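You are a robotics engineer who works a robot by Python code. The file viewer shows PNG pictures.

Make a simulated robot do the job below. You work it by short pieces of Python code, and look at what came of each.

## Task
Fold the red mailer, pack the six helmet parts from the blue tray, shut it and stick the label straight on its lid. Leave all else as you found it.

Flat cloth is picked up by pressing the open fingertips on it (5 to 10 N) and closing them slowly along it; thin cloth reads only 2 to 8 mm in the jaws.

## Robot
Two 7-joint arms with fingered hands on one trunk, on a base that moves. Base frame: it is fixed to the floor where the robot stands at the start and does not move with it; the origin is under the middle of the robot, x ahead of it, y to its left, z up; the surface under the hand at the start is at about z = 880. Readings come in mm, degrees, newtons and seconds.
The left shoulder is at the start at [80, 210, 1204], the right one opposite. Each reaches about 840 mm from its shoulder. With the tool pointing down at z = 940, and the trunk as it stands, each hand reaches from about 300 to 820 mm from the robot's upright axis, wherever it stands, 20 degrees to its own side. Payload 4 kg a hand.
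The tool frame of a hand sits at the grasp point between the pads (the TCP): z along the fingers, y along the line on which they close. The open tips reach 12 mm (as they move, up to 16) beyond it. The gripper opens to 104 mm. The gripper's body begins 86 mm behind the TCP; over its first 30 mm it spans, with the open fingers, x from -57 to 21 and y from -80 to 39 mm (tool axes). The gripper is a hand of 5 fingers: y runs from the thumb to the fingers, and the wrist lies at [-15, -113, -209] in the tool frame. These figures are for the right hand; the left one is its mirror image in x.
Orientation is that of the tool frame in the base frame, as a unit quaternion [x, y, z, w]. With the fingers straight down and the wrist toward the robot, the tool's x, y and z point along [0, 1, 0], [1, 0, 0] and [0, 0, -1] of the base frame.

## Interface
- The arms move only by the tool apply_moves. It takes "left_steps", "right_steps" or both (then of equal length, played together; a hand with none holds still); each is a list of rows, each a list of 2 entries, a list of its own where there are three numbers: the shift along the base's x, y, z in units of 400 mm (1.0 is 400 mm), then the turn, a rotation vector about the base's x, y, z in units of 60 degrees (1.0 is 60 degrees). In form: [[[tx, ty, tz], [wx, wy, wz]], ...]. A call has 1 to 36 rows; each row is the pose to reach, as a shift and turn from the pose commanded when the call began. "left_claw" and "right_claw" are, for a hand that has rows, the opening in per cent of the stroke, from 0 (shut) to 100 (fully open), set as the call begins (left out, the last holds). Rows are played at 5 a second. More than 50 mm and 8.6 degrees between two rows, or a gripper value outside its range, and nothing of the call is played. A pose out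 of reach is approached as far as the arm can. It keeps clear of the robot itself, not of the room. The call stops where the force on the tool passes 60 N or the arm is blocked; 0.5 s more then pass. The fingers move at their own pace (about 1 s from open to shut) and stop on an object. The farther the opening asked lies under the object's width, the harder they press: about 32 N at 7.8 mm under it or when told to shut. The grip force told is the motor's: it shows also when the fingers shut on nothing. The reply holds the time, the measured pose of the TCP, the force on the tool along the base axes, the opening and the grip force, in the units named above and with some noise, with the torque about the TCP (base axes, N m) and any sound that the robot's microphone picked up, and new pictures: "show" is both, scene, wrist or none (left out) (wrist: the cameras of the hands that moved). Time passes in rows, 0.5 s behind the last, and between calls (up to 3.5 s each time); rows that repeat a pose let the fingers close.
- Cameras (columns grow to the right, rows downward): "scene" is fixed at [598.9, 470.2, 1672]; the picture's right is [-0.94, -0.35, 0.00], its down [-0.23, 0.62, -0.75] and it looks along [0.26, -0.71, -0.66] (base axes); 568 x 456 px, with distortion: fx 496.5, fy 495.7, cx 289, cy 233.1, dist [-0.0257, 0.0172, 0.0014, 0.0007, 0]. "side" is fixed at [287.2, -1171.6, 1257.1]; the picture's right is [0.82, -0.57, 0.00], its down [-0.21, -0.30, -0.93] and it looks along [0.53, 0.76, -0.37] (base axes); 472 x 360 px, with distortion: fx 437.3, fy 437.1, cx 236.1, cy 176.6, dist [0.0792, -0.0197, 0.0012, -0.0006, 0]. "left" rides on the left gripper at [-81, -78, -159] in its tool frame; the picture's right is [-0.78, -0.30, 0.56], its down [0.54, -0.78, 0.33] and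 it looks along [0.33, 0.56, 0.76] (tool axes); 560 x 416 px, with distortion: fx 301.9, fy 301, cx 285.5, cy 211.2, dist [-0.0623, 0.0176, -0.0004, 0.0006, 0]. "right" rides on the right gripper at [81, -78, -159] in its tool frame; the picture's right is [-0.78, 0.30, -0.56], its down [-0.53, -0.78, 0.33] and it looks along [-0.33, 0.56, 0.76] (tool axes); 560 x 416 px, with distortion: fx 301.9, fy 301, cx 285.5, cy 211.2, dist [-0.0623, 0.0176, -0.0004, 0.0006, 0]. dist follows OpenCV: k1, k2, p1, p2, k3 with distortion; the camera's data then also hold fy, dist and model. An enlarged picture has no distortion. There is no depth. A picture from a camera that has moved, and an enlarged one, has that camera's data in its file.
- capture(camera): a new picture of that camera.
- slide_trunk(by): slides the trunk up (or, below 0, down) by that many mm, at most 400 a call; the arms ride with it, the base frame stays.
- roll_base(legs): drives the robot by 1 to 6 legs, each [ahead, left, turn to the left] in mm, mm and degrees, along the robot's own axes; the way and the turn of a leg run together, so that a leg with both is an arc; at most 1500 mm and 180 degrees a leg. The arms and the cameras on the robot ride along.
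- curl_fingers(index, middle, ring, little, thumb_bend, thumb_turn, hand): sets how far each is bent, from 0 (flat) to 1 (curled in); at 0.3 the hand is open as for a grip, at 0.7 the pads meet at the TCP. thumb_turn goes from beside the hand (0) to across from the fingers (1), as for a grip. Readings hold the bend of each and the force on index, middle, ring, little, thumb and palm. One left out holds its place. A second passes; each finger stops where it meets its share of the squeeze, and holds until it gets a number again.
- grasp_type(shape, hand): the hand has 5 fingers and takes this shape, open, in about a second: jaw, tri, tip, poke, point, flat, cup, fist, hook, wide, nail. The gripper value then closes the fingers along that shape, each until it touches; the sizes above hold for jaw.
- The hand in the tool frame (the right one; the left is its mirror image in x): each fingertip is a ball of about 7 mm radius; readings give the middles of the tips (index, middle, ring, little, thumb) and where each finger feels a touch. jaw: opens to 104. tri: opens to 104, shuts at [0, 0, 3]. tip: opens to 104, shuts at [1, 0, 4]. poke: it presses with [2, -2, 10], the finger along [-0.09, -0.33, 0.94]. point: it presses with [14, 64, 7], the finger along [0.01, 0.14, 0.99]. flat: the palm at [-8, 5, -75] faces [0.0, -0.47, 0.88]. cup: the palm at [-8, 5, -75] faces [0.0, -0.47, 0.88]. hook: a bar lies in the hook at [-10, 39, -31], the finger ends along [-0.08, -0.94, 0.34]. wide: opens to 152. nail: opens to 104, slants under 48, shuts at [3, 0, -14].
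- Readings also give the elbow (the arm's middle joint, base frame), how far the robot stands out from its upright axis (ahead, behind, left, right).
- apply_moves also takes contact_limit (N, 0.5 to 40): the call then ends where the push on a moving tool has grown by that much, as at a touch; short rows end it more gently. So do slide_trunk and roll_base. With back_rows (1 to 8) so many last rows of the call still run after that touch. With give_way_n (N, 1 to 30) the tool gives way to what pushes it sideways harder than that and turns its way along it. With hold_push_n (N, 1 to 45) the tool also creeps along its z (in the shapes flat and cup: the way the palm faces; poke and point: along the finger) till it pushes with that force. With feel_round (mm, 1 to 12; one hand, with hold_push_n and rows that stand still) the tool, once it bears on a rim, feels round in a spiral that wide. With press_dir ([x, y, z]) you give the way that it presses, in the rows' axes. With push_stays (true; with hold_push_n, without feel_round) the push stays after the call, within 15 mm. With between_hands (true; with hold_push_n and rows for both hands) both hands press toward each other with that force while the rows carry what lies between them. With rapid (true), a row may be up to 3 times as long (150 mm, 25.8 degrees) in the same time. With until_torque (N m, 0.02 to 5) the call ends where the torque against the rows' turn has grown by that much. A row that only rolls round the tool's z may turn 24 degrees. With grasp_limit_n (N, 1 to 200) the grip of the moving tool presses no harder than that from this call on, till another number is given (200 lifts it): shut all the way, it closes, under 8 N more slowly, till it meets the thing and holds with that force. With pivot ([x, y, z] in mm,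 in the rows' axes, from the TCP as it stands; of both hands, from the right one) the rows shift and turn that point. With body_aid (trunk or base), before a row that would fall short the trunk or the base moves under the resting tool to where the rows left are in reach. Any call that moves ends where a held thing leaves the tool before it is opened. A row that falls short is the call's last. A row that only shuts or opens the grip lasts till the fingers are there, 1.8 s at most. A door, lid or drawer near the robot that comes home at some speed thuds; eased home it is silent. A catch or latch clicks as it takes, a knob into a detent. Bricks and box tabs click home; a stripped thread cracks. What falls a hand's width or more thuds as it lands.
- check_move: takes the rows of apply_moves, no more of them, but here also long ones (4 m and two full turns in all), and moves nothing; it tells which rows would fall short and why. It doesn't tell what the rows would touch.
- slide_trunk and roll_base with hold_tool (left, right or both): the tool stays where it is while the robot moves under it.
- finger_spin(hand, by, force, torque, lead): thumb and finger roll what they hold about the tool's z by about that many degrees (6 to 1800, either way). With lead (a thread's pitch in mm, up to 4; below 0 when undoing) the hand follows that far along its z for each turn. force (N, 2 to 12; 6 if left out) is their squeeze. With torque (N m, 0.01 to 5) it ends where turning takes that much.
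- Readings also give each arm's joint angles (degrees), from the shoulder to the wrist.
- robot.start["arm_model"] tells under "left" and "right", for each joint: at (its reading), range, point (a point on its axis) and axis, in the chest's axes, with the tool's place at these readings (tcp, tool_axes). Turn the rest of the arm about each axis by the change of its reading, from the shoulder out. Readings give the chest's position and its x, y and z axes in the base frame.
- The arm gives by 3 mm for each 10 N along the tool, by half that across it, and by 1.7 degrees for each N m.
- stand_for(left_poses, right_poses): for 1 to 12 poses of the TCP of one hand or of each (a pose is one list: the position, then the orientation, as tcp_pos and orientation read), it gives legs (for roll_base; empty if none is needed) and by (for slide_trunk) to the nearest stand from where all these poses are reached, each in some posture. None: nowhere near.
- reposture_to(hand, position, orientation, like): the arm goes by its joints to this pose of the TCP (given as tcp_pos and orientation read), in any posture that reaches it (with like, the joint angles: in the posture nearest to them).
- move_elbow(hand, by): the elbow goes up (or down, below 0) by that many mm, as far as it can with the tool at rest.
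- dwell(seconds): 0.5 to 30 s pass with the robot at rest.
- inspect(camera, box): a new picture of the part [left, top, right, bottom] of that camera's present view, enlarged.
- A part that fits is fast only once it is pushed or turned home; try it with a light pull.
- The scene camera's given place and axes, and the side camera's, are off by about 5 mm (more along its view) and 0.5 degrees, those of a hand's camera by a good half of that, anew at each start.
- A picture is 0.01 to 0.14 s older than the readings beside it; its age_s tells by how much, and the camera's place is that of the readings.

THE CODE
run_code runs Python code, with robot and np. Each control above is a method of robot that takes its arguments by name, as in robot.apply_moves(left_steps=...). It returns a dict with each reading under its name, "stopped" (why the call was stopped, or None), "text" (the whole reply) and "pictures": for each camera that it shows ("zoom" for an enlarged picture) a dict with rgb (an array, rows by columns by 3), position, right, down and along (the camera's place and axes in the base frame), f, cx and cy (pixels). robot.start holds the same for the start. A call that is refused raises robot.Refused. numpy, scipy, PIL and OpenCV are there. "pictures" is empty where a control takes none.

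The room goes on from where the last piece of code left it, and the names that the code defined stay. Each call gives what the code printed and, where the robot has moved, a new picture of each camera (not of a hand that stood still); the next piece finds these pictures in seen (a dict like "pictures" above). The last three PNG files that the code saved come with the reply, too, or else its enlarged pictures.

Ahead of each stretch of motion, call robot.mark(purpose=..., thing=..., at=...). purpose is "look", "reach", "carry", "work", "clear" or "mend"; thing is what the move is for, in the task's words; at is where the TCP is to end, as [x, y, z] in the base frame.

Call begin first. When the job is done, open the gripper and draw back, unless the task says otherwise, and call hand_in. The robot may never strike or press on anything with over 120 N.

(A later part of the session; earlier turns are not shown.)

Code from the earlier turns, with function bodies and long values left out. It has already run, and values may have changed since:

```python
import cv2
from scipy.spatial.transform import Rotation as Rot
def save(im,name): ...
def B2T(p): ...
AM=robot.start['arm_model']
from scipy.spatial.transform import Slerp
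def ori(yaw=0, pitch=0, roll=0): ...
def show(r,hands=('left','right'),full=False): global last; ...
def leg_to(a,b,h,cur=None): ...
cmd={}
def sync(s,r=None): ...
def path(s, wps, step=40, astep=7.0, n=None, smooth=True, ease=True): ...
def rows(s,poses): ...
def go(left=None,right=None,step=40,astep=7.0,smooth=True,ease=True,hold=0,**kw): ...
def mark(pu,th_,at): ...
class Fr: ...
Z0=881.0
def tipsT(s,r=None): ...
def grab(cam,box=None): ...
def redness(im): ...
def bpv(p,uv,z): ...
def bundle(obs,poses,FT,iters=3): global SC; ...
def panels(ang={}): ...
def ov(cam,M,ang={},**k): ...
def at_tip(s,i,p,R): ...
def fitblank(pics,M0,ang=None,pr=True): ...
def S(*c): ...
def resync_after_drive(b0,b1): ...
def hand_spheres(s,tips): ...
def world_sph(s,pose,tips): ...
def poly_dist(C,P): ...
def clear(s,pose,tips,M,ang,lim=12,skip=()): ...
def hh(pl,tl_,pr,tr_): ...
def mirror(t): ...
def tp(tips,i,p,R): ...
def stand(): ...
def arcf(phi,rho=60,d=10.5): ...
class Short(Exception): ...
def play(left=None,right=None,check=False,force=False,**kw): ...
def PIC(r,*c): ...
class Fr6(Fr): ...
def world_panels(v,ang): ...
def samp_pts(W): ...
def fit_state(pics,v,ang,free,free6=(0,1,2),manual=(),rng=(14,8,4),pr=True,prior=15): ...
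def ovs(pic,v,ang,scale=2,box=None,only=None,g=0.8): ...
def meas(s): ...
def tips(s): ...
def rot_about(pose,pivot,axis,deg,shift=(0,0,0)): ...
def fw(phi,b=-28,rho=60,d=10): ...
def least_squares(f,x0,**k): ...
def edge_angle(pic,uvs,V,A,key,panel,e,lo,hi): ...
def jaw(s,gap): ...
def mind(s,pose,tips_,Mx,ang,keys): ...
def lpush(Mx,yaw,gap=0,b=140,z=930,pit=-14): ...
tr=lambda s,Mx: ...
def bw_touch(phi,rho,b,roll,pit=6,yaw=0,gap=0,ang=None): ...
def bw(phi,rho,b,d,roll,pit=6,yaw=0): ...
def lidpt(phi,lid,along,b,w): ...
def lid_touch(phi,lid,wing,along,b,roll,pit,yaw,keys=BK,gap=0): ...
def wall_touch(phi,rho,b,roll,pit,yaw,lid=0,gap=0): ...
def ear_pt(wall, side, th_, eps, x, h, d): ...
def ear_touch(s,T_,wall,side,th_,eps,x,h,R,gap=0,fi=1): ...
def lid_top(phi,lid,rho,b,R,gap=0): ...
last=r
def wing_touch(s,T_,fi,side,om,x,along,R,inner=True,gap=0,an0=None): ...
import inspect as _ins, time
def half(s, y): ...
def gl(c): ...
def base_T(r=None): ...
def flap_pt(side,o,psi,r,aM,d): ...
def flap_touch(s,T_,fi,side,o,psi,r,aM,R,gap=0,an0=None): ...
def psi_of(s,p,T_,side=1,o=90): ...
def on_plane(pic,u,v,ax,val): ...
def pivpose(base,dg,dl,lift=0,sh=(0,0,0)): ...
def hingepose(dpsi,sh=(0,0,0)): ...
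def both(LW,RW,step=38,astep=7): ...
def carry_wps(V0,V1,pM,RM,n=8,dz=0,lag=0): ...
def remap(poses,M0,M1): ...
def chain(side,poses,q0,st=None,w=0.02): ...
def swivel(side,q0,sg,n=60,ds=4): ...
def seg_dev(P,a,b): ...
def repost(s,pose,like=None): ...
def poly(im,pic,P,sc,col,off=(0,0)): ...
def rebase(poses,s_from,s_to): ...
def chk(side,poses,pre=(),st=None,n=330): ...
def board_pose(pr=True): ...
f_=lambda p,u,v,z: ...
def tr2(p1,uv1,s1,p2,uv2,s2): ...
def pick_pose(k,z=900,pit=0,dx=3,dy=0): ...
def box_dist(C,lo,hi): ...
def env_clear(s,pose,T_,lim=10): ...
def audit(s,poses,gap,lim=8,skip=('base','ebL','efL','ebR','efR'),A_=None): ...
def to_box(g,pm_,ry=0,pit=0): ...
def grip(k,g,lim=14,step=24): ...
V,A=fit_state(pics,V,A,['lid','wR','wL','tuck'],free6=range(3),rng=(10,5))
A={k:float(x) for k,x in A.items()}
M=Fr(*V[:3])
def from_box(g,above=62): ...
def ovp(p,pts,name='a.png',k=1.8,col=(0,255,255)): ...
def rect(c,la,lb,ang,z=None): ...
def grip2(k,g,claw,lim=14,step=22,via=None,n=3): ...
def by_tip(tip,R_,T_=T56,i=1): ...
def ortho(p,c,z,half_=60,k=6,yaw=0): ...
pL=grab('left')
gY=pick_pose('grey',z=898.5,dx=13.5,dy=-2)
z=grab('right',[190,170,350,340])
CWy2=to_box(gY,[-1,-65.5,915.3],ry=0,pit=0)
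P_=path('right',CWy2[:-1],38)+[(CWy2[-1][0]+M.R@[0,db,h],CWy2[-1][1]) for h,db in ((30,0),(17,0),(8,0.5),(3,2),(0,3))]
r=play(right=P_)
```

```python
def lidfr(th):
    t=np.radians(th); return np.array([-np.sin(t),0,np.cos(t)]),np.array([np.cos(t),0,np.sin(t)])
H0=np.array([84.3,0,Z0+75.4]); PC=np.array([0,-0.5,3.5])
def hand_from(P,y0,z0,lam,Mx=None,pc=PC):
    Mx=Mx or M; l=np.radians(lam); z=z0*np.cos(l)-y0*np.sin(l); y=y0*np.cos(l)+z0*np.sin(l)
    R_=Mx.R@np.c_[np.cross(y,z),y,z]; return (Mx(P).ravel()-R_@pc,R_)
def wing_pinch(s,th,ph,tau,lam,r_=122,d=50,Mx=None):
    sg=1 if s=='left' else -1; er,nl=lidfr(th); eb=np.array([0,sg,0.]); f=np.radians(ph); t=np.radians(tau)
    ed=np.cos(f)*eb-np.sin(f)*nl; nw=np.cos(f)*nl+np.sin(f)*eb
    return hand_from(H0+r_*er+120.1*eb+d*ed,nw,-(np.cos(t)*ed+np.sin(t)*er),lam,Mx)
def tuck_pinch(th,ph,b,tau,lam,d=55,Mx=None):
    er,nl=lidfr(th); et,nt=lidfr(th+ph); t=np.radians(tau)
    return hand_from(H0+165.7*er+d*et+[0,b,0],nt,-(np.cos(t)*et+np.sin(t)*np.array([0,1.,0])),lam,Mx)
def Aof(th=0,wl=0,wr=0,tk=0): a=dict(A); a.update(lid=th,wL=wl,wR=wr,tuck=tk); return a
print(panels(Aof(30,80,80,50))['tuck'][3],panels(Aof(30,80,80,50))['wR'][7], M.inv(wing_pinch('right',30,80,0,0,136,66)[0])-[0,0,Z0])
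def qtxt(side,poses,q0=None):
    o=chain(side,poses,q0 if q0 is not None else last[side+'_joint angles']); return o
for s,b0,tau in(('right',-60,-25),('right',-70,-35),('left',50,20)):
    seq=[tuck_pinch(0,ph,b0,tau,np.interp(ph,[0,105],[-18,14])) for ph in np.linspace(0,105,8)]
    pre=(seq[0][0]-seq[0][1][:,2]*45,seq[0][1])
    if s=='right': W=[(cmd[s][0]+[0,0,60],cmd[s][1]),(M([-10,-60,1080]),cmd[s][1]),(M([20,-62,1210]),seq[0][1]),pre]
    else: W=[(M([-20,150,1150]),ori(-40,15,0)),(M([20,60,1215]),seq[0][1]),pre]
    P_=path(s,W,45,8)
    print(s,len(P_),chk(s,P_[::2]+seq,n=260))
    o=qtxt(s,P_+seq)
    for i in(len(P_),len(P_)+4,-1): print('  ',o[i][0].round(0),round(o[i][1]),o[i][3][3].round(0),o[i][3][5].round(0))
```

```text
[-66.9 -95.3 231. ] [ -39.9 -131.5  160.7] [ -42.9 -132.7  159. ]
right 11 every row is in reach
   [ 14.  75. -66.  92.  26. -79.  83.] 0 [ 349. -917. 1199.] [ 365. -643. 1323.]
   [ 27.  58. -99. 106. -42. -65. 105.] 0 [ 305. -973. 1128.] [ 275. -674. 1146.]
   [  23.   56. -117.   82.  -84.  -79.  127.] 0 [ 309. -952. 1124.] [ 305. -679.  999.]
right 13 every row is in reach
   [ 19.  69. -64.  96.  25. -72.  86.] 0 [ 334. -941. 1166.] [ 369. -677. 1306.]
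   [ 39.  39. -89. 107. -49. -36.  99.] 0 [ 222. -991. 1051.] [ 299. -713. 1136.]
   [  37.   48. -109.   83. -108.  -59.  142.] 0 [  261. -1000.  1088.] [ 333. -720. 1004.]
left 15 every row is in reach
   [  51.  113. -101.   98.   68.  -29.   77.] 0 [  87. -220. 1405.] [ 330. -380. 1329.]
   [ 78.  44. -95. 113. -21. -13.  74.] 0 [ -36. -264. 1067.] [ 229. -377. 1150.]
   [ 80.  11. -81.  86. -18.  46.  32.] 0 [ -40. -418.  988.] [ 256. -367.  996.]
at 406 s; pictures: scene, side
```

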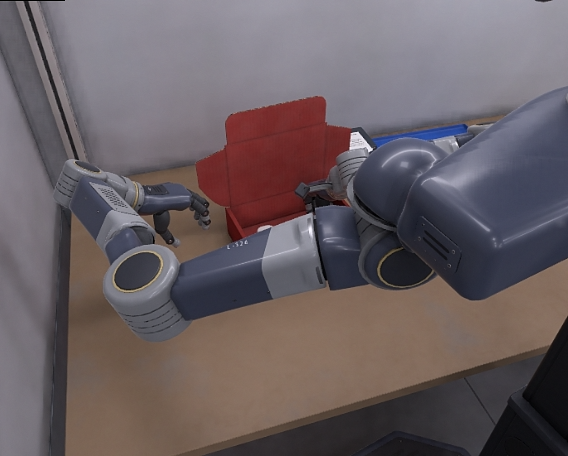

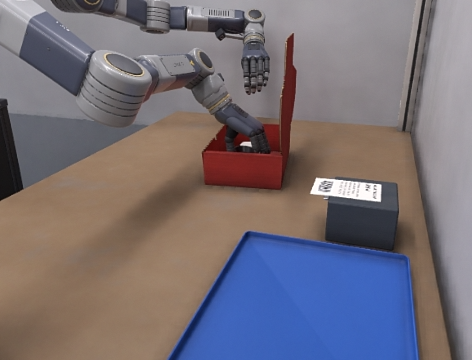

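```python
def wing_seq(s,tau,lam0=-15,lam1=14,ph0=0,ph1=91,th1=46,n1=9,n2=7,follow=0.0,r_=122,d=50,Mx=None):
    S=[wing_pinch(s,0,ph,tau,np.interp(ph,[ph0,ph1],[lam0,lam1]),r_,d,Mx) for ph in np.linspace(ph0,ph1,n1)]
    S2=[wing_pinch(s,th,ph1,tau+th*(1-follow),lam1,r_,d,Mx) for th in np.linspace(0,th1,n2+1)[1:]]
    return S,S2
TS=[tuck_pinch(0,ph,-65,-30,np.interp(ph,[0,105],[-18,14])) for ph in np.linspace(0,105,8)]
for tl,tr in((27,27),(20,38),(38,22)):
    SL,SL2=wing_seq('left',tl); SR,SR2=wing_seq('right',tr)
    print(tl,tr,[hh(a,jaw('left',3),b,jaw('right',3)) for a,b in list(zip(SL+SL2,SR+SR2))[6:11]])
    for s,S,S2 in(('left',SL,SL2),('right',SR,SR2)):
        print(' ',s,clear(s,S[-1],jaw(s,3),M,Aof(0,91,91,55),20,skip=('wL','wR')),clear(s,S2[-1],jaw(s,3),M,Aof(46,91,91,55),20,skip=('wL','wR')))
    preL=(SL[0][0]-SL[0][1][:,2]*45,SL[0][1]); preR=(SR[0][0]-SR[0][1][:,2]*45,SR[0][1])
    W=[(M([-10,-60,1080]),cmd['right'][1]),TS[0],TS[4],TS[-1],(TS[-1][0]-TS[-1][1][:,2]*60,TS[-1][1]),preR]
    PR=W+SR[::2]+SR2[1::2]+[SR2[-1]]; PL=[cmd['left']]*5+[preL]+SL[::2]+SL2[1::2]+[SL2[-1]]
    c=robot.check_move(left_steps=rows('left',PL),right_steps=rows('right',PR)); print('  ',c['text'][:400].split('\n')[0])
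    for s,P_ in(('left',PL),('right',PR)):
        o=qtxt(s,P_)
        for i in(6,10,-1): print('    ',s,o[i][0].round(0),round(o[i][1]),o[i][3][3].round(0),o[i][3][5].round(0))
```

```text
27 27 ['wrist/wrist 191', 'wrist/wrist 117', 'wrist/wrist 43', 'wrist/wrist 44', 'wrist/wrist 44']
  left [] ['f-lit 17', 'f-litT 19', 'tuck-th 4', 'efL-litT 11', 'efL-lit 16', 'efL-ringT 18', 'oL-litT 8', 'oL-lit 13', 'oL-ringT 16', 'sL-litT 8', 'sL-lit 13', 'sL-ringT 16', 'iL-litT 10', 'iL-lit 16', 'iL-ringT 16']
  right [] ['f-lit 17', 'f-litT 19', 'tuck-th 4', 'efR-litT 11', 'efR-lit 16', 'efR-ringT 18', 'oR-litT 8', 'oR-lit 13', 'oR-ringT 16', 'sR-litT 8', 'sR-lit 13', 'sR-ringT 16', 'iR-litT 10', 'iR-lit 16', 'iR-ringT 16']
   every row is in reach
     left [ 67.  74. -97.  69. 156. -34. -19.] 0 [  17. -185. 1204.] [ 311. -168. 1145.]
     left [ 58.  40. -87. 114. 164.  81. -39.] 0 [  30. -287. 1051.] [ 248. -455. 1171.]
     left [  84.   40. -123.  119.  150.   74.  -23.] 0 [ -56. -275. 1059.] [ 176. -462. 1099.]
     right [  51.   80. -111.   97.  -20.  -18.  171.] 0 [  279. -1089.  1241.] [ 398. -830. 1145.]
     right [  -0.   51.  -74.   91.  -18. -115.  165.] 0 [ 293. -857. 1091.] [ 263. -569. 1171.]
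     right [  -1.   30.  -75.   94.  -37. -113.  167.] 0 [ 211. -870. 1022.] [ 191. -580. 1099.]
20 38 ['wrist/wrist 195', 'wrist/wrist 121', 'wrist/wrist 48', 'wrist/wrist 49', 'wrist/wrist 49']
  left [] ['f-lit 15', 'tuck-th 13', 'efL-litT 8', 'efL-lit 12', 'efL-ringT 17', 'oL-litT 4', 'oL-lit 9', 'oL-ringT 14', 'sL-litT 4', 'sL-lit 9', 'sL-ringT 14', 'iL-litT 7', 'iL-lit 13', 'iL-ringT 15']
  right [] ['f-litT 20', 'tuck-th -9', 'tuck-palm 14', 'efR-litT 17', 'oR-litT 14', 'oR-ringT 19', 'sR-litT 14', 'sR-ringT 19', 'iR-litT 16', 'iR-ringT 19']
   left hand would fall short: row 15 (row 15: the arm would meet the robot's body; short by 5.0 mm and 0.0 degrees; another posture of the arm reaches the last pose; with body_aid the robot looks for a place from which the rows are in reach)
     left [ 67.  70. -95.  66. 158. -38. -20.] 0 [  17. -192. 1181.] [ 311. -161. 1125.]
     left [  59.   58. -105.  114.  164.   81.  -12.] 0 [  49. -223. 1130.] [ 239. -457. 1144.]
     left [  72.   54. -130.  116.  147.   81.    2.] 0 [  -5. -221. 1119.] [ 166. -464. 1072.]
     right [  44.   96. -119.   99.  -10.  -24.  171.] 0 [  304. -1059.  1323.] [ 396. -814. 1175.]
     right [   4.   66.  -82.   91.   11. -115.  172.] 6 [ 336. -867. 1160.] [ 289. -574. 1209.]
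     right [ -14.   26.  -51.   96.  -38. -112.  152.] 0 [ 179. -847. 1008.] [ 213. -578. 1138.]
38 22 ['wrist/wrist 192', 'wrist/wrist 120', 'wrist/wrist 46', 'wrist/wrist 47', 'wrist/wrist 47']
  left [] ['f-litT 20', 'tuck-th -9', 'tuck-palm 14', 'efL-litT 17', 'oL-litT 14', 'oL-ringT 19', 'sL-litT 14', 'sL-ringT 19', 'iL-litT 16', 'iL-ringT 19']
  right [] ['f-lit 16', 'f-litT 20', 'tuck-th 11', 'efR-litT 8', 'efR-lit 13', 'efR-ringT 17', 'oR-litT 5', 'oR-lit 10', 'oR-ringT 15', 'sR-litT 5', 'sR-lit 10', 'sR-ringT 15', 'iR-litT 8', 'iR-lit 13', 'iR-ringT 15']
   every row is in reach
     left [  67.   82. -102.   74.  152.  -27.  -17.] 0 [  21. -178. 1243.] [ 313. -184. 1175.]
     left [  47.  113. -147.  114.  164.   49.   55.] 31 [ 111. -238. 1417.] [ 213. -349. 1157.]
     left [ 56.  -9. -59. 121. 150.  65. -83.] 0 [ -56. -517.  988.] [ 197. -459. 1138.]
     right [  54.   73. -108.   96.  -24.  -15.  171.] 0 [  263. -1094.  1203.] [ 399. -835. 1131.]
     right [   1.   53.  -81.   91.  -18. -115.  172.] 0 [ 301. -862. 1101.] [ 256. -570. 1152.]
     right [   0.   31.  -80.   93.  -40. -113.  172.] 0 [ 214. -875. 1023.] [ 184. -581. 1080.]
at 406 s; pictures: scene, side
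```

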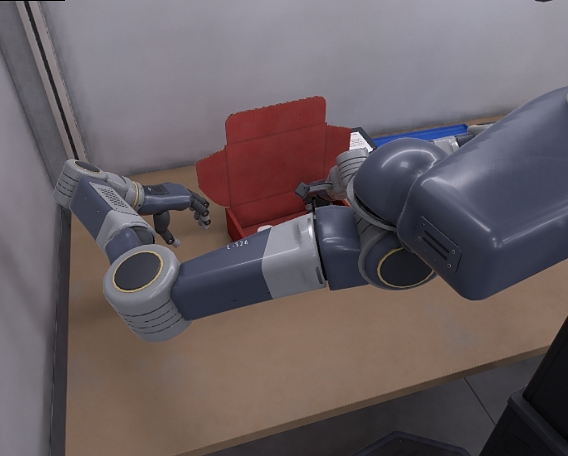

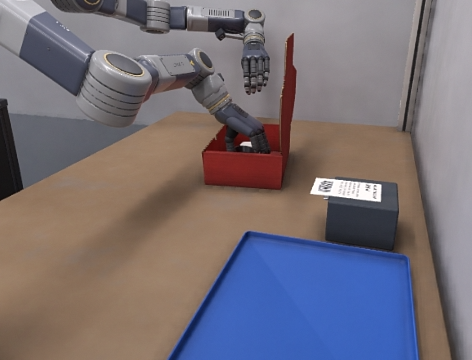

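```python
def dense(s,W,start,step=45,astep=9):
    old=cmd[s]; cmd[s]=start
    try: return path(s,W,step,astep,ease=False)
    finally: cmd[s]=old
def margin(s,o):
    rg=np.array(AM[s]['range']); Q=np.array([x[0] for x in o]); m=np.minimum(Q-rg[:,0],rg[:,1]-Q).min(0); return m.round(0),round(max(x[1] for x in o))
st0=stand(); print(st0)
upR=(M([-15,-60,1040]),cmd['right'][1])
SL,SL2=wing_seq('left',27); SR,SR2=wing_seq('right',27)
preL=(SL[0][0]-SL[0][1][:,2]*45,SL[0][1]); preR=(SR[0][0]-SR[0][1][:,2]*45,SR[0][1]); preT=(TS[0][0]-TS[0][1][:,2]*40,TS[0][1]); outT=(TS[-1][0]-TS[-1][1][:,2]*50,TS[-1][1])
for back,lat,hd,zc in((560,-40,7.5,1284),(600,-40,7.5,1284),(640,-40,7.5,1284),(600,0,7.5,1284),(640,0,7.5,1284),(600,-80,9,1284),(640,-80,9,1284),(600,-40,7.5,1200)):
    c=M([-back,lat,0]).ravel(); st=(c[0],c[1],hd,zc); print('stand',np.round(st))
    for s,start,W in(('right',upR,[preT]+TS+[outT,preR]+SR+SR2),('left',cmd['left'],[preL]+SL+SL2)):
        s0_=rebase([start],st0,st)[0]; P_=dense(s,W,s0_,60,14); o=chain(s,P_,last[s+'_joint angles'],st)
        print('   ',s,margin(s,o),'end',o[-1][0].round(0),'maxb',round(max(x[3][3][1] for x in o)),'minz',round(min(x[3][3][2] for x in o)))
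```

```text
(np.float64(-54.17556346600746), np.float64(-694.6260708634111), np.float64(11.399999999999999), 1282.5)
stand [-116. -601.    8. 1284.]
    right (array([38., 11.,  0., 42.,  0., 20.,  0.]), 5) end [-69. 100. 147. 101. -91.  32.  79.] maxb -511 minz 984
    left (array([41., 13.,  0., 38.,  0., 25., 86.]), 6) end [ 58.  20. -99. 109. 140.  81. -32.] maxb -96 minz 1003
stand [-156. -606.    8. 1284.]
    right (array([ 45.,  43.,  41.,  51., 121.,  15.,   0.]), 0) end [ 22.  46. -92.  94. -18. -98. 172.] maxb -828 minz 987
    left (array([47., 14.,  0., 37.,  0., 24., 86.]), 6) end [ 24.  10. -52. 102. 135.  69. -43.] maxb -109 minz 987
stand [-196. -611.    8. 1284.]
    right (array([ 54.,  39.,  35.,  56., 119.,  21.,   0.]), 0) end [ 19.  50. -89.  87. -15. -93. 172.] maxb -827 minz 996
    left (array([50., 17.,  0., 28.,  0., 24., 85.]), 6) end [ 12.  16. -39.  94. 138.  68. -43.] maxb -118 minz 992
stand [-161. -566.    8. 1284.]
    right (array([ 39.,  36.,  32.,  48., 118.,  20.,   1.]), 0) end [ 33.  47. -98.  99. -18. -95. 171.] maxb -804 minz 997
    left (array([48., 16.,  0., 39.,  0., 24., 86.]), 10) end [ 29.  23. -74.  99. 141.  83. -30.] maxb -70 minz 1006
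stand [-201. -572.    8. 1284.]
    right (array([ 49.,  37.,  30.,  52., 117.,  21.,   0.]), 0) end [ 28.  51. -94.  91. -14. -90. 172.] maxb -806 minz 1007
    left (array([50., 18.,  0., 30.,  0., 24., 85.]), 9) end [ 18.  25. -59.  91. 142.  78. -32.] maxb -79 minz 1009
stand [-151. -646.    9. 1284.]
    right (array([42., 13.,  0., 52.,  0., 21.,  0.]), 6) end [-65.  99. 147.  90. -79.  33.  63.] maxb -555 minz 985
    left (array([48., 14.,  0., 34.,  0., 24., 77.]), 3) end [-27.   5.  11. 103. 136.  58. -55.] maxb -146 minz 984
stand [-190. -651.    9. 1284.]
    right (array([ 57.,  41.,  39.,  58., 121.,  19.,   0.]), 0) end [ 12.  49. -84.  83. -16. -95. 172.] maxb -824 minz 991
    left (array([50., 16.,  0., 22.,  0., 24., 85.]), 15) end [ 40.  27. -73.  95. 149.  71. -36.] maxb -155 minz 1015
stand [-156. -606.    8. 1200.]
    right (array([ 47.,  22.,  29.,  45., 116.,   7.,   0.]), 0) end [  20.   62.  -90.  102.   -2. -108.  172.] maxb -828 minz 911
    left (array([47.,  0.,  0., 37.,  0., 17., 88.]), 35) end [ 35.  38. -76. 110. 156.  94. -36.] maxb -105 minz 960
at 406 s; pictures: none, as the robot has not moved
```

```python
def seq_all(ph1=91,lam1=14,tl=27,tr=27,th1=46):
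    SL,SL2=wing_seq('left',tl,ph1=ph1,lam1=lam1,th1=th1); SR,SR2=wing_seq('right',tr,ph1=ph1,lam1=lam1,th1=th1)
    preL=(SL[0][0]-SL[0][1][:,2]*45,SL[0][1]); preR=(SR[0][0]-SR[0][1][:,2]*45,SR[0][1])
    WR=[upR,preT]+TS[::2]+[TS[-1],outT,preR]; WL=[cmd['left']]+[preL]*(len(WR)-1)
    return WL+SL+SL2,WR+SR+SR2
def chk2(PL,PR,st=None,n=230,keep=1):
    if st is not None: PL=PL[:keep]+rebase(PL[keep:],st,stand()); PR=PR[:keep]+rebase(PR[keep:],st,stand())
    c=robot.check_move(left_steps=rows('left',PL),right_steps=rows('right',PR)); return ' | '.join(l[:n] for l in c['text'].split('\n') if 'fall short' in l or 'in reach' in l[:30])
for back,lat,hd,zc in((None,)*4,(600,-60,7.5,1284),(640,-60,7.5,1284),(680,-60,7.5,1284),(640,-10,7.5,1284),(640,-130,11.4,1284)):
    if back: c=M([-back,lat,0]).ravel(); st=(c[0],c[1],hd,zc)
    else: st=None
    print('stand',None if st is None else np.round(st))
    for ph1,lam1 in((91,14),(97,12)):
        PL,PR=seq_all(ph1,lam1); print('   ',ph1,chk2(PL,PR,st,n=150))
```

```text
stand None
    91 every row is in reach
    97 left hand would fall short: row 18, 19 (row 18: the arm would meet the other arm; short by 4.0 mm and 4.0 degrees; another posture of the arm reaches  | right hand would fall short: row 18, 19 (row 18: the arm would meet the other arm; short by 3.0 mm and 2.0 degrees; another posture of the arm reaches
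stand [-153. -626.    8. 1284.]
    91 every row is in reach
    97 left hand would fall short: row 19 (row 19: the arm would meet the other arm; short by 9.0 mm and 1.0 degrees; another posture of the arm reaches the  | right hand would fall short: row 18 (row 18: the arm would meet the other arm; short by 6.0 mm and 4.0 degrees; another posture of the arm reaches the
stand [-193. -631.    8. 1284.]
    91 every row is in reach
    97 left hand would fall short: row 19 (row 19: the arm would meet the other arm; short by 9.0 mm and 1.0 degrees; the last pose is in reach with the trun | right hand would fall short: row 18 (row 18: the arm would meet the other arm; short by 6.0 mm and 4.0 degrees; another posture of the arm reaches the
stand [-233. -636.    8. 1284.]
    91 every row is in reach
    97 left hand would fall short: row 18, 19 (row 18: the arm would meet the other arm; short by 4.0 mm and 4.0 degrees; the last pose is in reach with the  | right hand would fall short: row 18, 19 (row 18: the arm would meet the other arm; short by 3.0 mm and 2.0 degrees; another posture of the arm reaches
stand [-199. -582.    8. 1284.]
    91 every row is in reach
    97 left hand would fall short: row 18, 19 (row 18: the arm would meet the other arm; short by 4.0 mm and 5.0 degrees; the last pose is in reach with the  | right hand would fall short: row 18, 19 (row 18: the arm would meet the other arm; short by 3.0 mm and 2.0 degrees; another posture of the arm reaches
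stand [-184. -701.   11. 1284.]
    91 every row is in reach
    97 left hand would fall short: row 18, 19 (row 18: the arm would meet the other arm; short by 4.0 mm and 4.0 degrees; another posture of the arm reaches  | right hand would fall short: row 18, 19 (row 18: the arm would meet the other arm; short by 3.0 mm and 2.0 degrees; another posture of the arm reaches
at 406 s; pictures: scene, side
```

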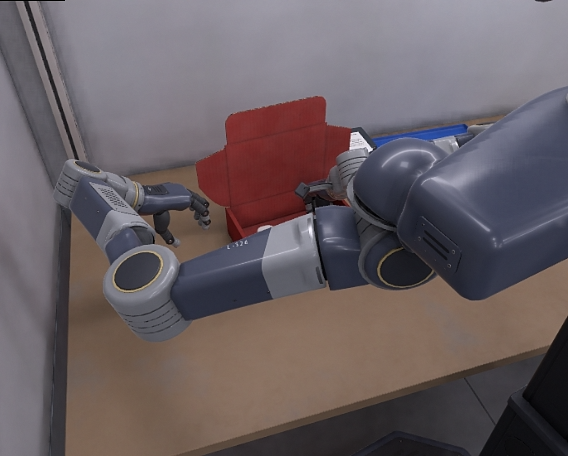

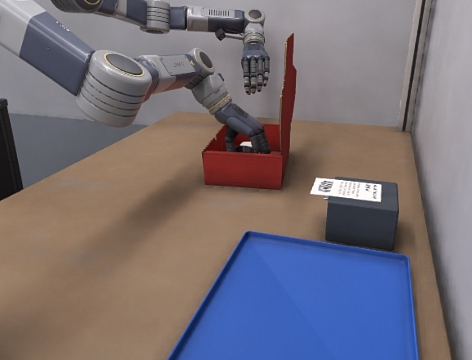

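```python
p,R_=cmd['right']
W=[(p+M.R@[0,2,40],R_),(M([-6,-55,1060]),ori(12,6,-4))]
P_=path('right',W,34); print(audit('right',P_,54,lim=6))
mark('clear','helmet part: grey pad',W[-1][0])
r=play(right=[cmd['right']]*2+P_,rc=52,grasp_limit_n=200); cmd['right']=P_[-1]
pBox=PIC(r,'right')[0]; save(cv2.resize(pBox['rgb'],None,fx=1.7,fy=1.7),'a.png')
print(leg_to(-160,-630,7.5))
```

```text
[]
t 409.1 stopped None {}
  right T [ 436.4 -544.8 1061. ] yaw,pitch,roll [12.1  5.8 -4.1] F [0.2 0.1 0.3] gap 52.3 grip 0.1 ff [0.1, 0.1, 0.1, 0.1, 0.0, 0.0] elbow [ 353. -868. 1206.] q [  4.  75. -81.  91.  32. -96.  76.]
[-93.79567586768431, 81.13969081526952, -3.899999999999998]
at 409 s; pictures: scene, right, side, a.png
```

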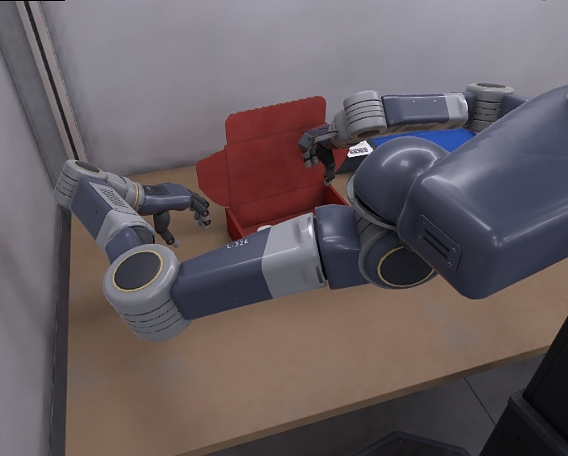

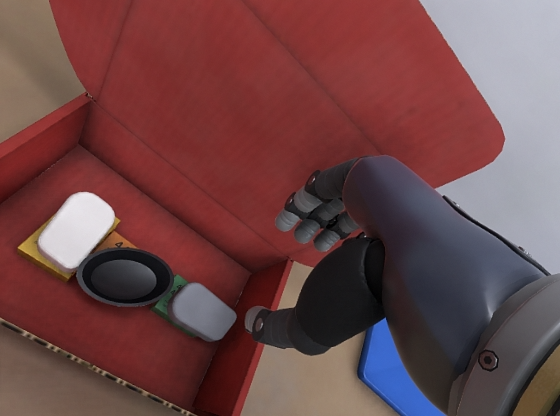

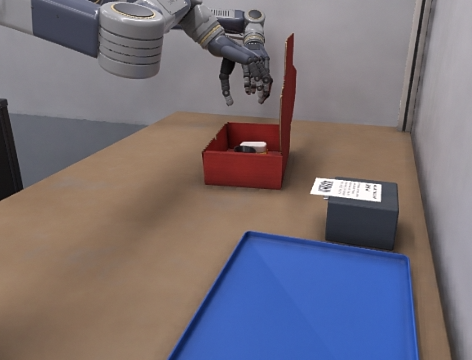

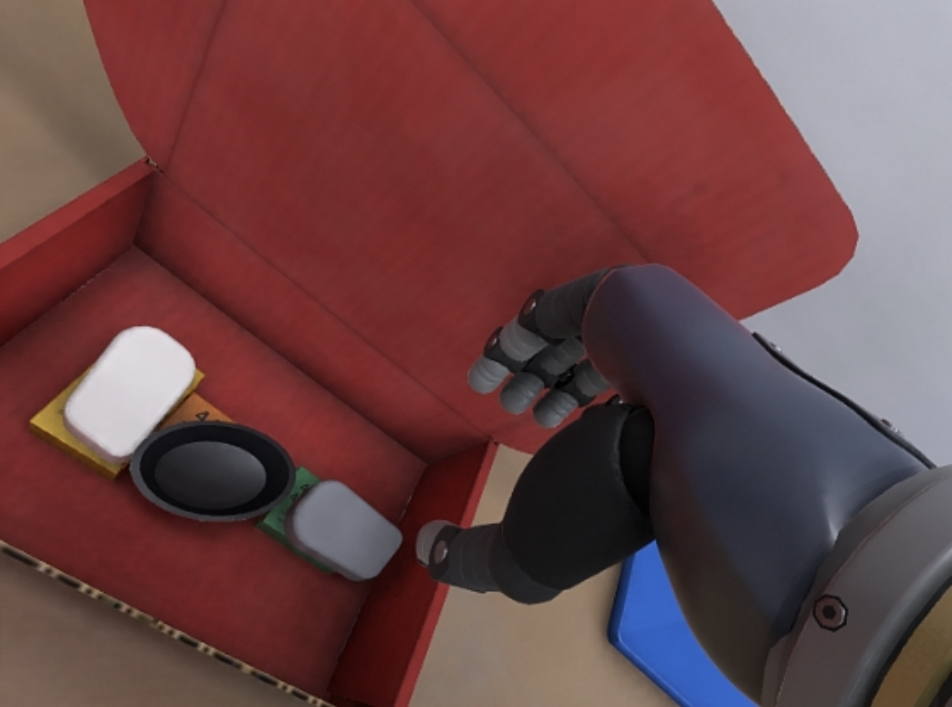

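```python
save(ortho(pBox,M([0,0,0]).ravel(),921,135,3.4,yaw=V[2])[150:760],'a.png')
V1,A1=fit_state([pBox,grab('left'),grab('side')],V,A,['lid','wR','wL','tuck'],free6=range(3))
```

```text
pose [ 435.5 -492.9    7.6    0.5    0.     0. ] {'f': 86.0, 'efL': 90.5, 'efR': 90.0, 'b': 90.0, 'lid': 0.3, 'wL': -5.3, 'tuck': 0.4, 'ebL': 85.0, 'wR': 1.2, 'ebR': 90.0, 'oL': 90.0, 'iL': 180.0, 'oR': 90.0, 'iR': 180.0} [51, 85, 162] med 1.01
at 409 s; pictures: a.png
```

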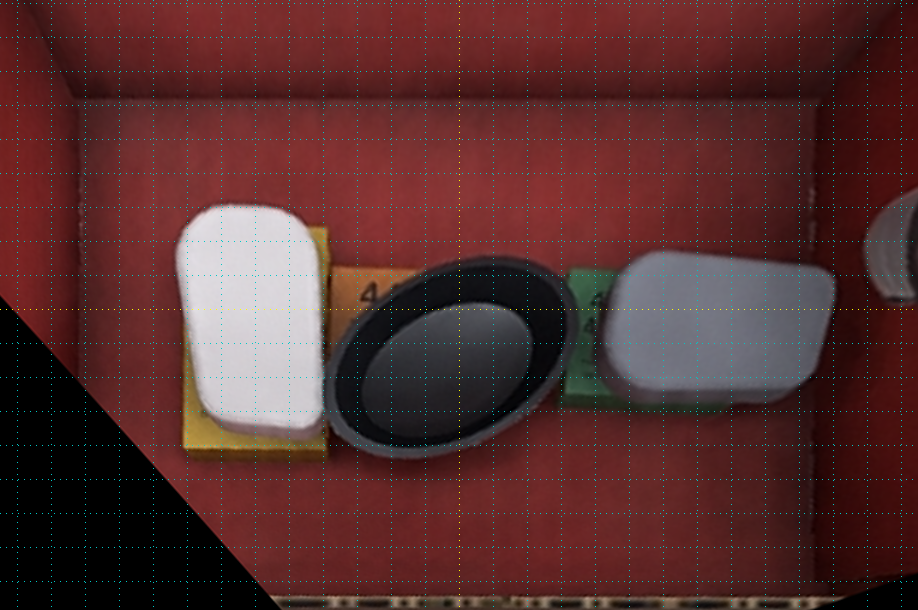

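```python
def drive(a,b,h,purpose,thing,atT,**kw):
    s0=stand(); old={s:cmd[s] for s in('left','right')}
    mark(purpose,thing,atT)
    r=robot.roll_base(legs=[leg_to(a,b,h)],**kw); show(r); s1=stand(); print(np.round(s1,1))
    for s in old:
        if kw.get('hold_tool') in (s,'both'): continue
        q=rebase([old[s]],s0,s1)[0]; print(s,'cmd-meas',(q[0]-meas(s)[0]).round(1)); cmd[s]=q
    return r
nxt=rebase([cmd['right']],stand(),(-160,-630,7.5,1282.5))[0]
r=drive(-160,-630,7.5,'reach','mailer lid',nxt[0])
pL=grab('left'); pR=grab('right'); pS=grab('side'); pC=grab('scene')
V1,A1=fit_state([pR,pL,pS],V,A,['lid','wR','wL','tuck'],free6=range(3))
for p in(pR,pL,pS,pC,pBox): fit_state([p],V,A1,[],free6=range(3))
save(np.hstack([ovs(pL,V1,A1,1.4),ovs(pR,V1,A1,1.4)]),'a.png')
```

```text
t 411.0 stopped None {}
  left T [ 282.8 -217.9 1025.6] yaw,pitch,roll [-76.5  15.3   0.1] F [ 0.6 -0.3  0. ] gap 47.3 grip 0.0 ff [0.1, 0.0, 0.0, 0.0, 0.0, 0.1] elbow [ -33. -125. 1217.] q [ 64.  77. -86.  53. 129. -91. -96.]
  right T [ 340.8 -516.3 1061.3] yaw,pitch,roll [ 8.1  6.  -4. ] F [0.6 0.6 0.4] gap 52.3 grip 0.0 ff [0.0, 0.0, 0.0, 0.0, 0.1, 0.1] elbow [ 232. -833. 1205.] q [  4.  75. -81.  91.  32. -96.  76.]
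[-163.6 -636.5    7.3 1283.8]
left cmd-meas [-4.8 -6.  -1.3]
right cmd-meas [-5.6 -4.9 -2. ]
pose [ 435.  -494.4    7.5    0.5    0.     0. ] {'f': 86.0, 'efL': 90.5, 'efR': 90.0, 'b': 90.0, 'lid': -0.0, 'wL': -5.5, 'tuck': 0.5, 'ebL': 85.0, 'wR': 0.8, 'ebR': 90.0, 'oL': 90.0, 'iL': 180.0, 'oR': 90.0, 'iR': 180.0} [38, 95, 166] med 0.96
pose [ 432.6 -483.9    6.2    0.5    0.     0. ] {'f': 86.0, 'efL': 90.5, 'efR': 90.0, 'b': 90.0, 'lid': -0.0, 'wL': -5.5, 'tuck': 0.5, 'ebL': 85.0, 'wR': 0.8, 'ebR': 90.0, 'oL': 90.0, 'iL': 180.0, 'oR': 90.0, 'iR': 180.0} [66] med 1.13
pose [ 438.6 -498.9    7.2    0.5    0.     0. ] {'f': 86.0, 'efL': 90.5, 'efR': 90.0, 'b': 90.0, 'lid': -0.0, 'wL': -5.5, 'tuck': 0.5, 'ebL': 85.0, 'wR': 0.8, 'ebR': 90.0, 'oL': 90.0, 'iL': 180.0, 'oR': 90.0, 'iR': 180.0} [96] med 0.98
pose [ 435.9 -498.4    7.6    0.5    0.     0. ] {'f': 86.0, 'efL': 90.5, 'efR': 90.0, 'b': 90.0, 'lid': -0.0, 'wL': -5.5, 'tuck': 0.5, 'ebL': 85.0, 'wR': 0.8, 'ebR': 90.0, 'oL': 90.0, 'iL': 180.0, 'oR': 90.0, 'iR': 180.0} [167] med 0.46
pose [ 430.  -486.8    6.9    0.5    0.     0. ] {'f': 86.0, 'efL': 90.5, 'efR': 90.0, 'b': 90.0, 'lid': -0.0, 'wL': -5.5, 'tuck': 0.5, 'ebL': 85.0, 'wR': 0.8, 'ebR': 90.0, 'oL': 90.0, 'iL': 180.0, 'oR': 90.0, 'iR': 180.0} [117] med 0.84
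pose [ 436.1 -492.6    8.6    0.5    0.     0. ] {'f': 86.0, 'efL': 90.5, 'efR': 90.0, 'b': 90.0, 'lid': -0.0, 'wL': -5.5, 'tuck': 0.5, 'ebL': 85.0, 'wR': 0.8, 'ebR': 90.0, 'oL': 90.0, 'iL': 180.0, 'oR': 90.0, 'iR': 180.0} [54] med 1.60
at 411 s; pictures: scene, right, left, side, a.png
```

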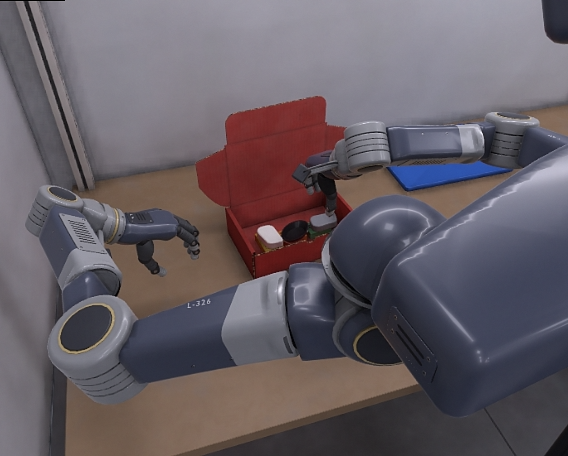

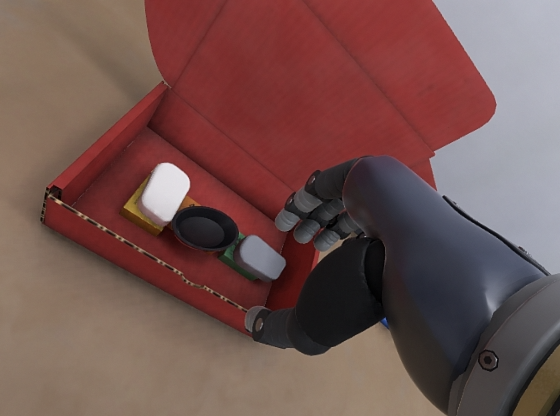

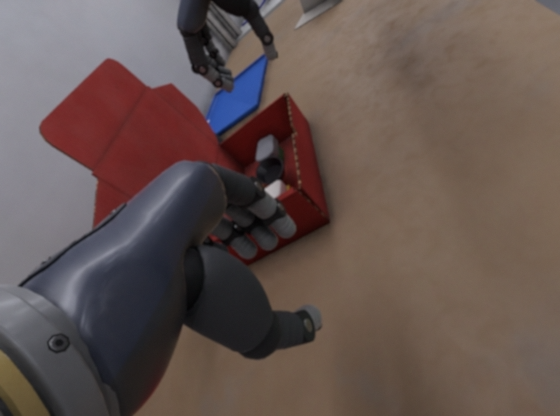

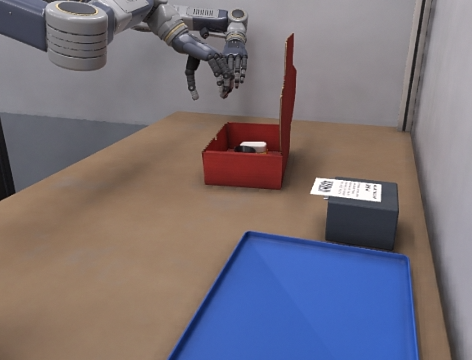

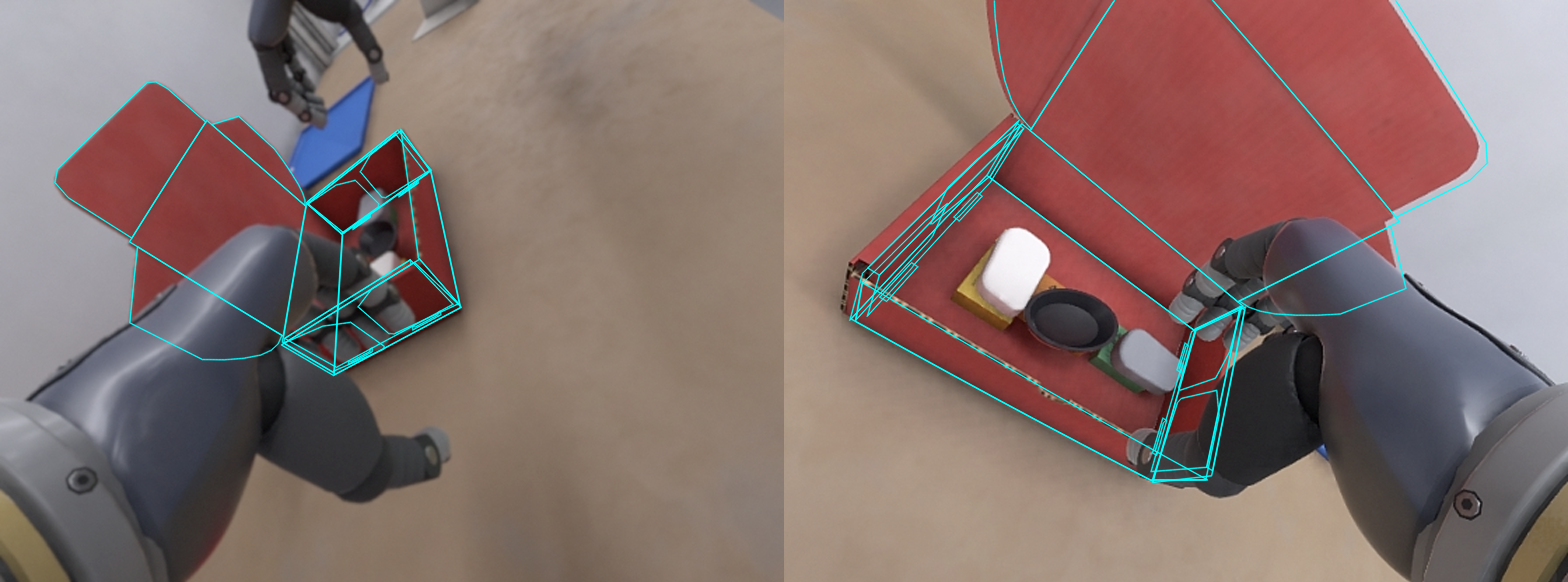

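```python
print(B2T(last['chest position']),last['robot x, y, heading'])
sync('left');sync('right')
def stand():
    b=base_T(); return (b[0],b[1],b[2],last['chest position'][2])
A.update(lid=0.2,wL=-5.5,wR=0.8,tuck=0.3)
TS=[tuck_pinch(0,ph,-62,-28,np.interp(ph,[0,105],[-16,14]),d=54) for ph in np.linspace(0,106,13)]
preT=(TS[0][0]-TS[0][1][:,2]*38,TS[0][1])
SL,SL2=wing_seq('left',27,ph0=-5.5,ph1=93,lam1=18); preL=(SL[0][0]-SL[0][1][:,2]*48,SL[0][1])
WR=[(M([-25,-45,1170]),Slerp([0,1],Rot.from_matrix([cmd['right'][1],preT[1]]))(0.65).as_matrix()),(M([25,-70,1222]),preT[1]),preT]
WL=[(M([-10,262,1075]),Slerp([0,1],Rot.from_matrix([cmd['left'][1],preL[1]]))(0.6).as_matrix()),preL]
PR=path('right',WR,42,7.5); PL=path('left',WL,42,7.5); print(len(PR),len(PL))
n=max(len(PR),len(PL)); PR=path('right',WR,n=n); PL=path('left',WL,n=n)
print(audit('right',PR,45,lim=12),audit('left',PL,45,lim=12))
print(chk2(PL+[SL[0]]*8,PR+TS[::2]+[TS[-1]]))
print(M.inv(preT[0]),M.inv(preL[0]))
```

```text
[-159.5 -628.3 1283.8] [410.9, 29.3, -45.1]
8 17
[([493.0, -558.0, 1220.0], ['tuck-ringT 12']), ([506.0, -559.0, 1216.0], ['tuck-ringT 11'])] []
every row is in reach
[  73.3  -80.8 1211.4] [  80.6  215.3 1101. ]
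at 411 s; pictures: scene, side
```

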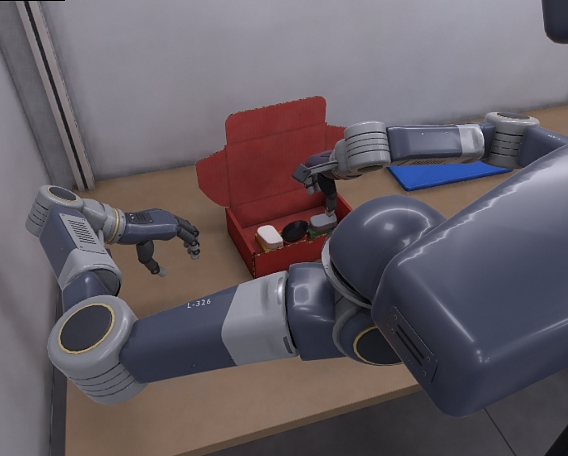

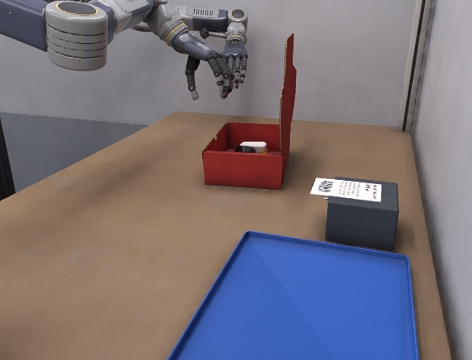

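```python
mark('reach','mailer lid: tuck flap and left wing',TS[0][0])
r=play(left=PL,right=PR,lc=42,rc=42); cmd['left']=PL[-1]; cmd['right']=PR[-1]
pL,pR=PIC(r,'left','right')
for p in(pR,pL): fit_state([p],V,A,[],free6=range(3))
save(np.hstack([ovs(pL,V,A,1.4),ovs(pR,V,A,1.4)]),'a.png')
```

```text
t 415.7 stopped None {}
  left T [ 486.1 -267.6 1100. ] yaw,pitch,roll [  1.9  14.8 -62.8] F [0.1 0.3 0.3] gap 43.9 grip 0.1 ff [0.1, 0.0, 0.1, 0.0, 0.0, 0.1] elbow [  20. -160. 1181.] q [ 52.  71. -77.  48. 138. -47. -12.]
  right T [ 518.  -562.  1208.8] yaw,pitch,roll [ 7.2 15.8 27.8] F [ 0.6 -0.4 -0.6] gap 42.4 grip 0.1 ff [0.0, 0.0, 0.0, 0.1, 0.0, 0.1] elbow [ 228. -905. 1213.] q [ 19.  78. -58.  76.  42. -65.  62.]
pose [ 431.3 -485.     7.1    0.5    0.     0. ] {'f': 86.0, 'efL': 90.5, 'efR': 90.0, 'b': 90.0, 'lid': 0.2, 'wL': -5.5, 'tuck': 0.3, 'ebL': 85.0, 'wR': 0.8, 'ebR': 90.0, 'oL': 90.0, 'iL': 180.0, 'oR': 90.0, 'iR': 180.0} [71] med 0.91
pose [ 429.6 -482.3    7.7    0.5    0.     0. ] {'f': 86.0, 'efL': 90.5, 'efR': 90.0, 'b': 90.0, 'lid': 0.2, 'wL': -5.5, 'tuck': 0.3, 'ebL': 85.0, 'wR': 0.8, 'ebR': 90.0, 'oL': 90.0, 'iL': 180.0, 'oR': 90.0, 'iR': 180.0} [70] med 0.44
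at 416 s; pictures: scene, right, left, side, a.png
```

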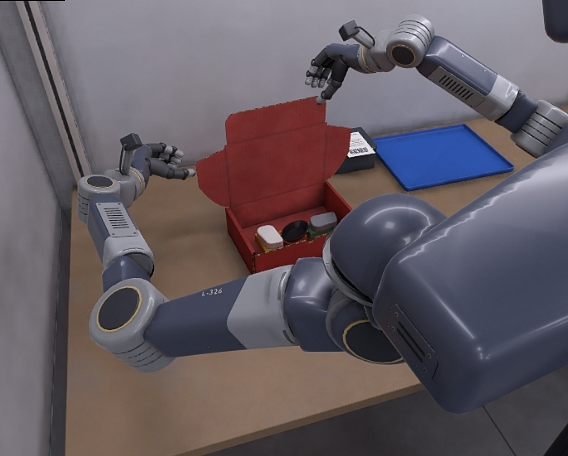

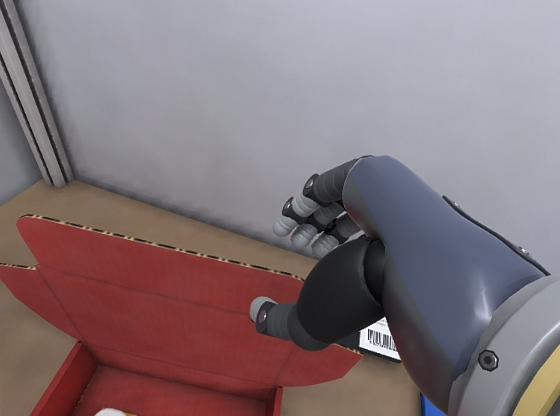

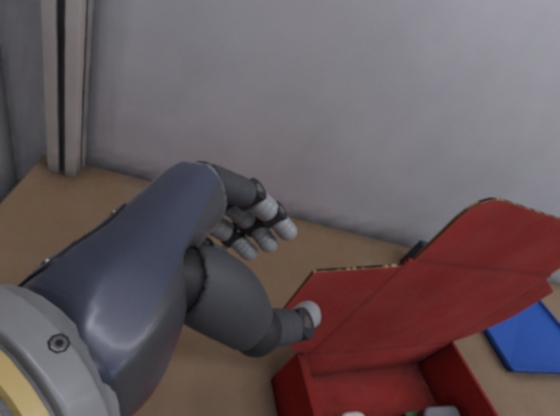

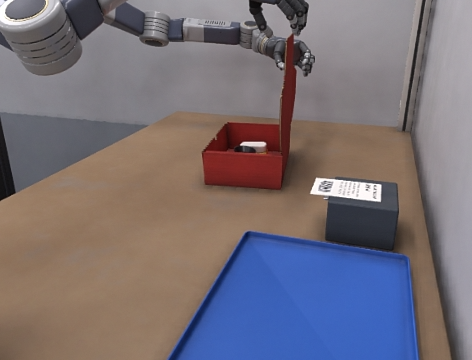

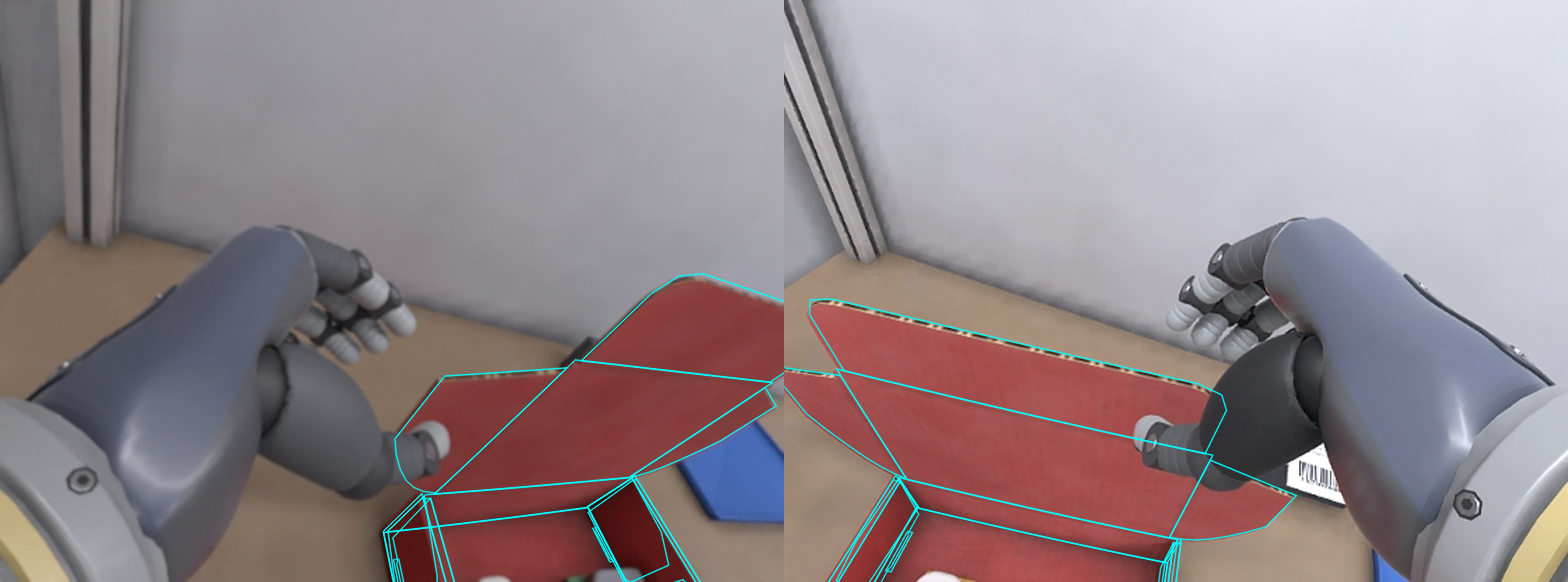

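```python
V=[432.0,-486.0,7.4,0.5,0,0]; M=Fr(*V[:3])
TS=[tuck_pinch(0,ph,-62,-28,np.interp(ph,[0,105],[-16,14]),d=54) for ph in np.linspace(0,106,15)]
SL,SL2=wing_seq('left',27,ph0=-5.5,ph1=93,lam1=18)
mark('reach','mailer lid: tuck flap',TS[0][0])
r=go(right=[TS[0]],left=[SL[0]],step=18)
r=play(right=[TS[0]]*2,rc=0,grasp_limit_n=20); print(r.get('right_touch'),M.inv(tipsT('right')))
```

```text
t 416.9 stopped None {}
  left T [ 497.8 -306.  1077.9] yaw,pitch,roll [  1.9  14.8 -62.8] F [ 0.4 -0.1 -0.7] gap 43.9 grip 0.0 ff [0.1, 0.0, 0.0, 0.1, 0.1, 0.1] elbow [  29. -173. 1165.] q [ 49.  67. -77.  50. 136. -42. -11.]
  right T [ 524.1 -537.4 1180. ] yaw,pitch,roll [ 7.2 15.8 27.8] F [-0.5 -0.1 -0.1] gap 42.4 grip 0.1 ff [0.1, 0.0, 0.0, 0.0, 0.0, 0.0] elbow [ 229. -887. 1201.] q [ 16.  76. -60.  73.  38. -62.  64.]
t 419.3 stopped None {}
  right T [ 523.9 -537.4 1179.7] yaw,pitch,roll [ 7.3 15.8 27.8] F [-0.1  0.2  0. ] gap 0.0 grip 19.8 ff [10.0, 3.4, 2.3, 1.0, 17.2, 0.0] elbow [ 226. -891. 1199.] q [ 16.  76. -60.  73.  38. -62.  64.]
[[7.7, 1.4, 3.1], [-10.4, -0.8, 2.1], [-26.8, -1.3, -1.0], [-42.3, 0.5, -12.8], [0.1, -3.2, 4.2]] [[  91.   -56.5 1180.2]
 [  89.2  -71.3 1173.4]
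 [  87.5  -87.7 1167.9]
 [  86.1 -107.3 1170.3]
 [  78.2  -60.2 1175.4]]
at 419 s; pictures: scene, right, left, side
```

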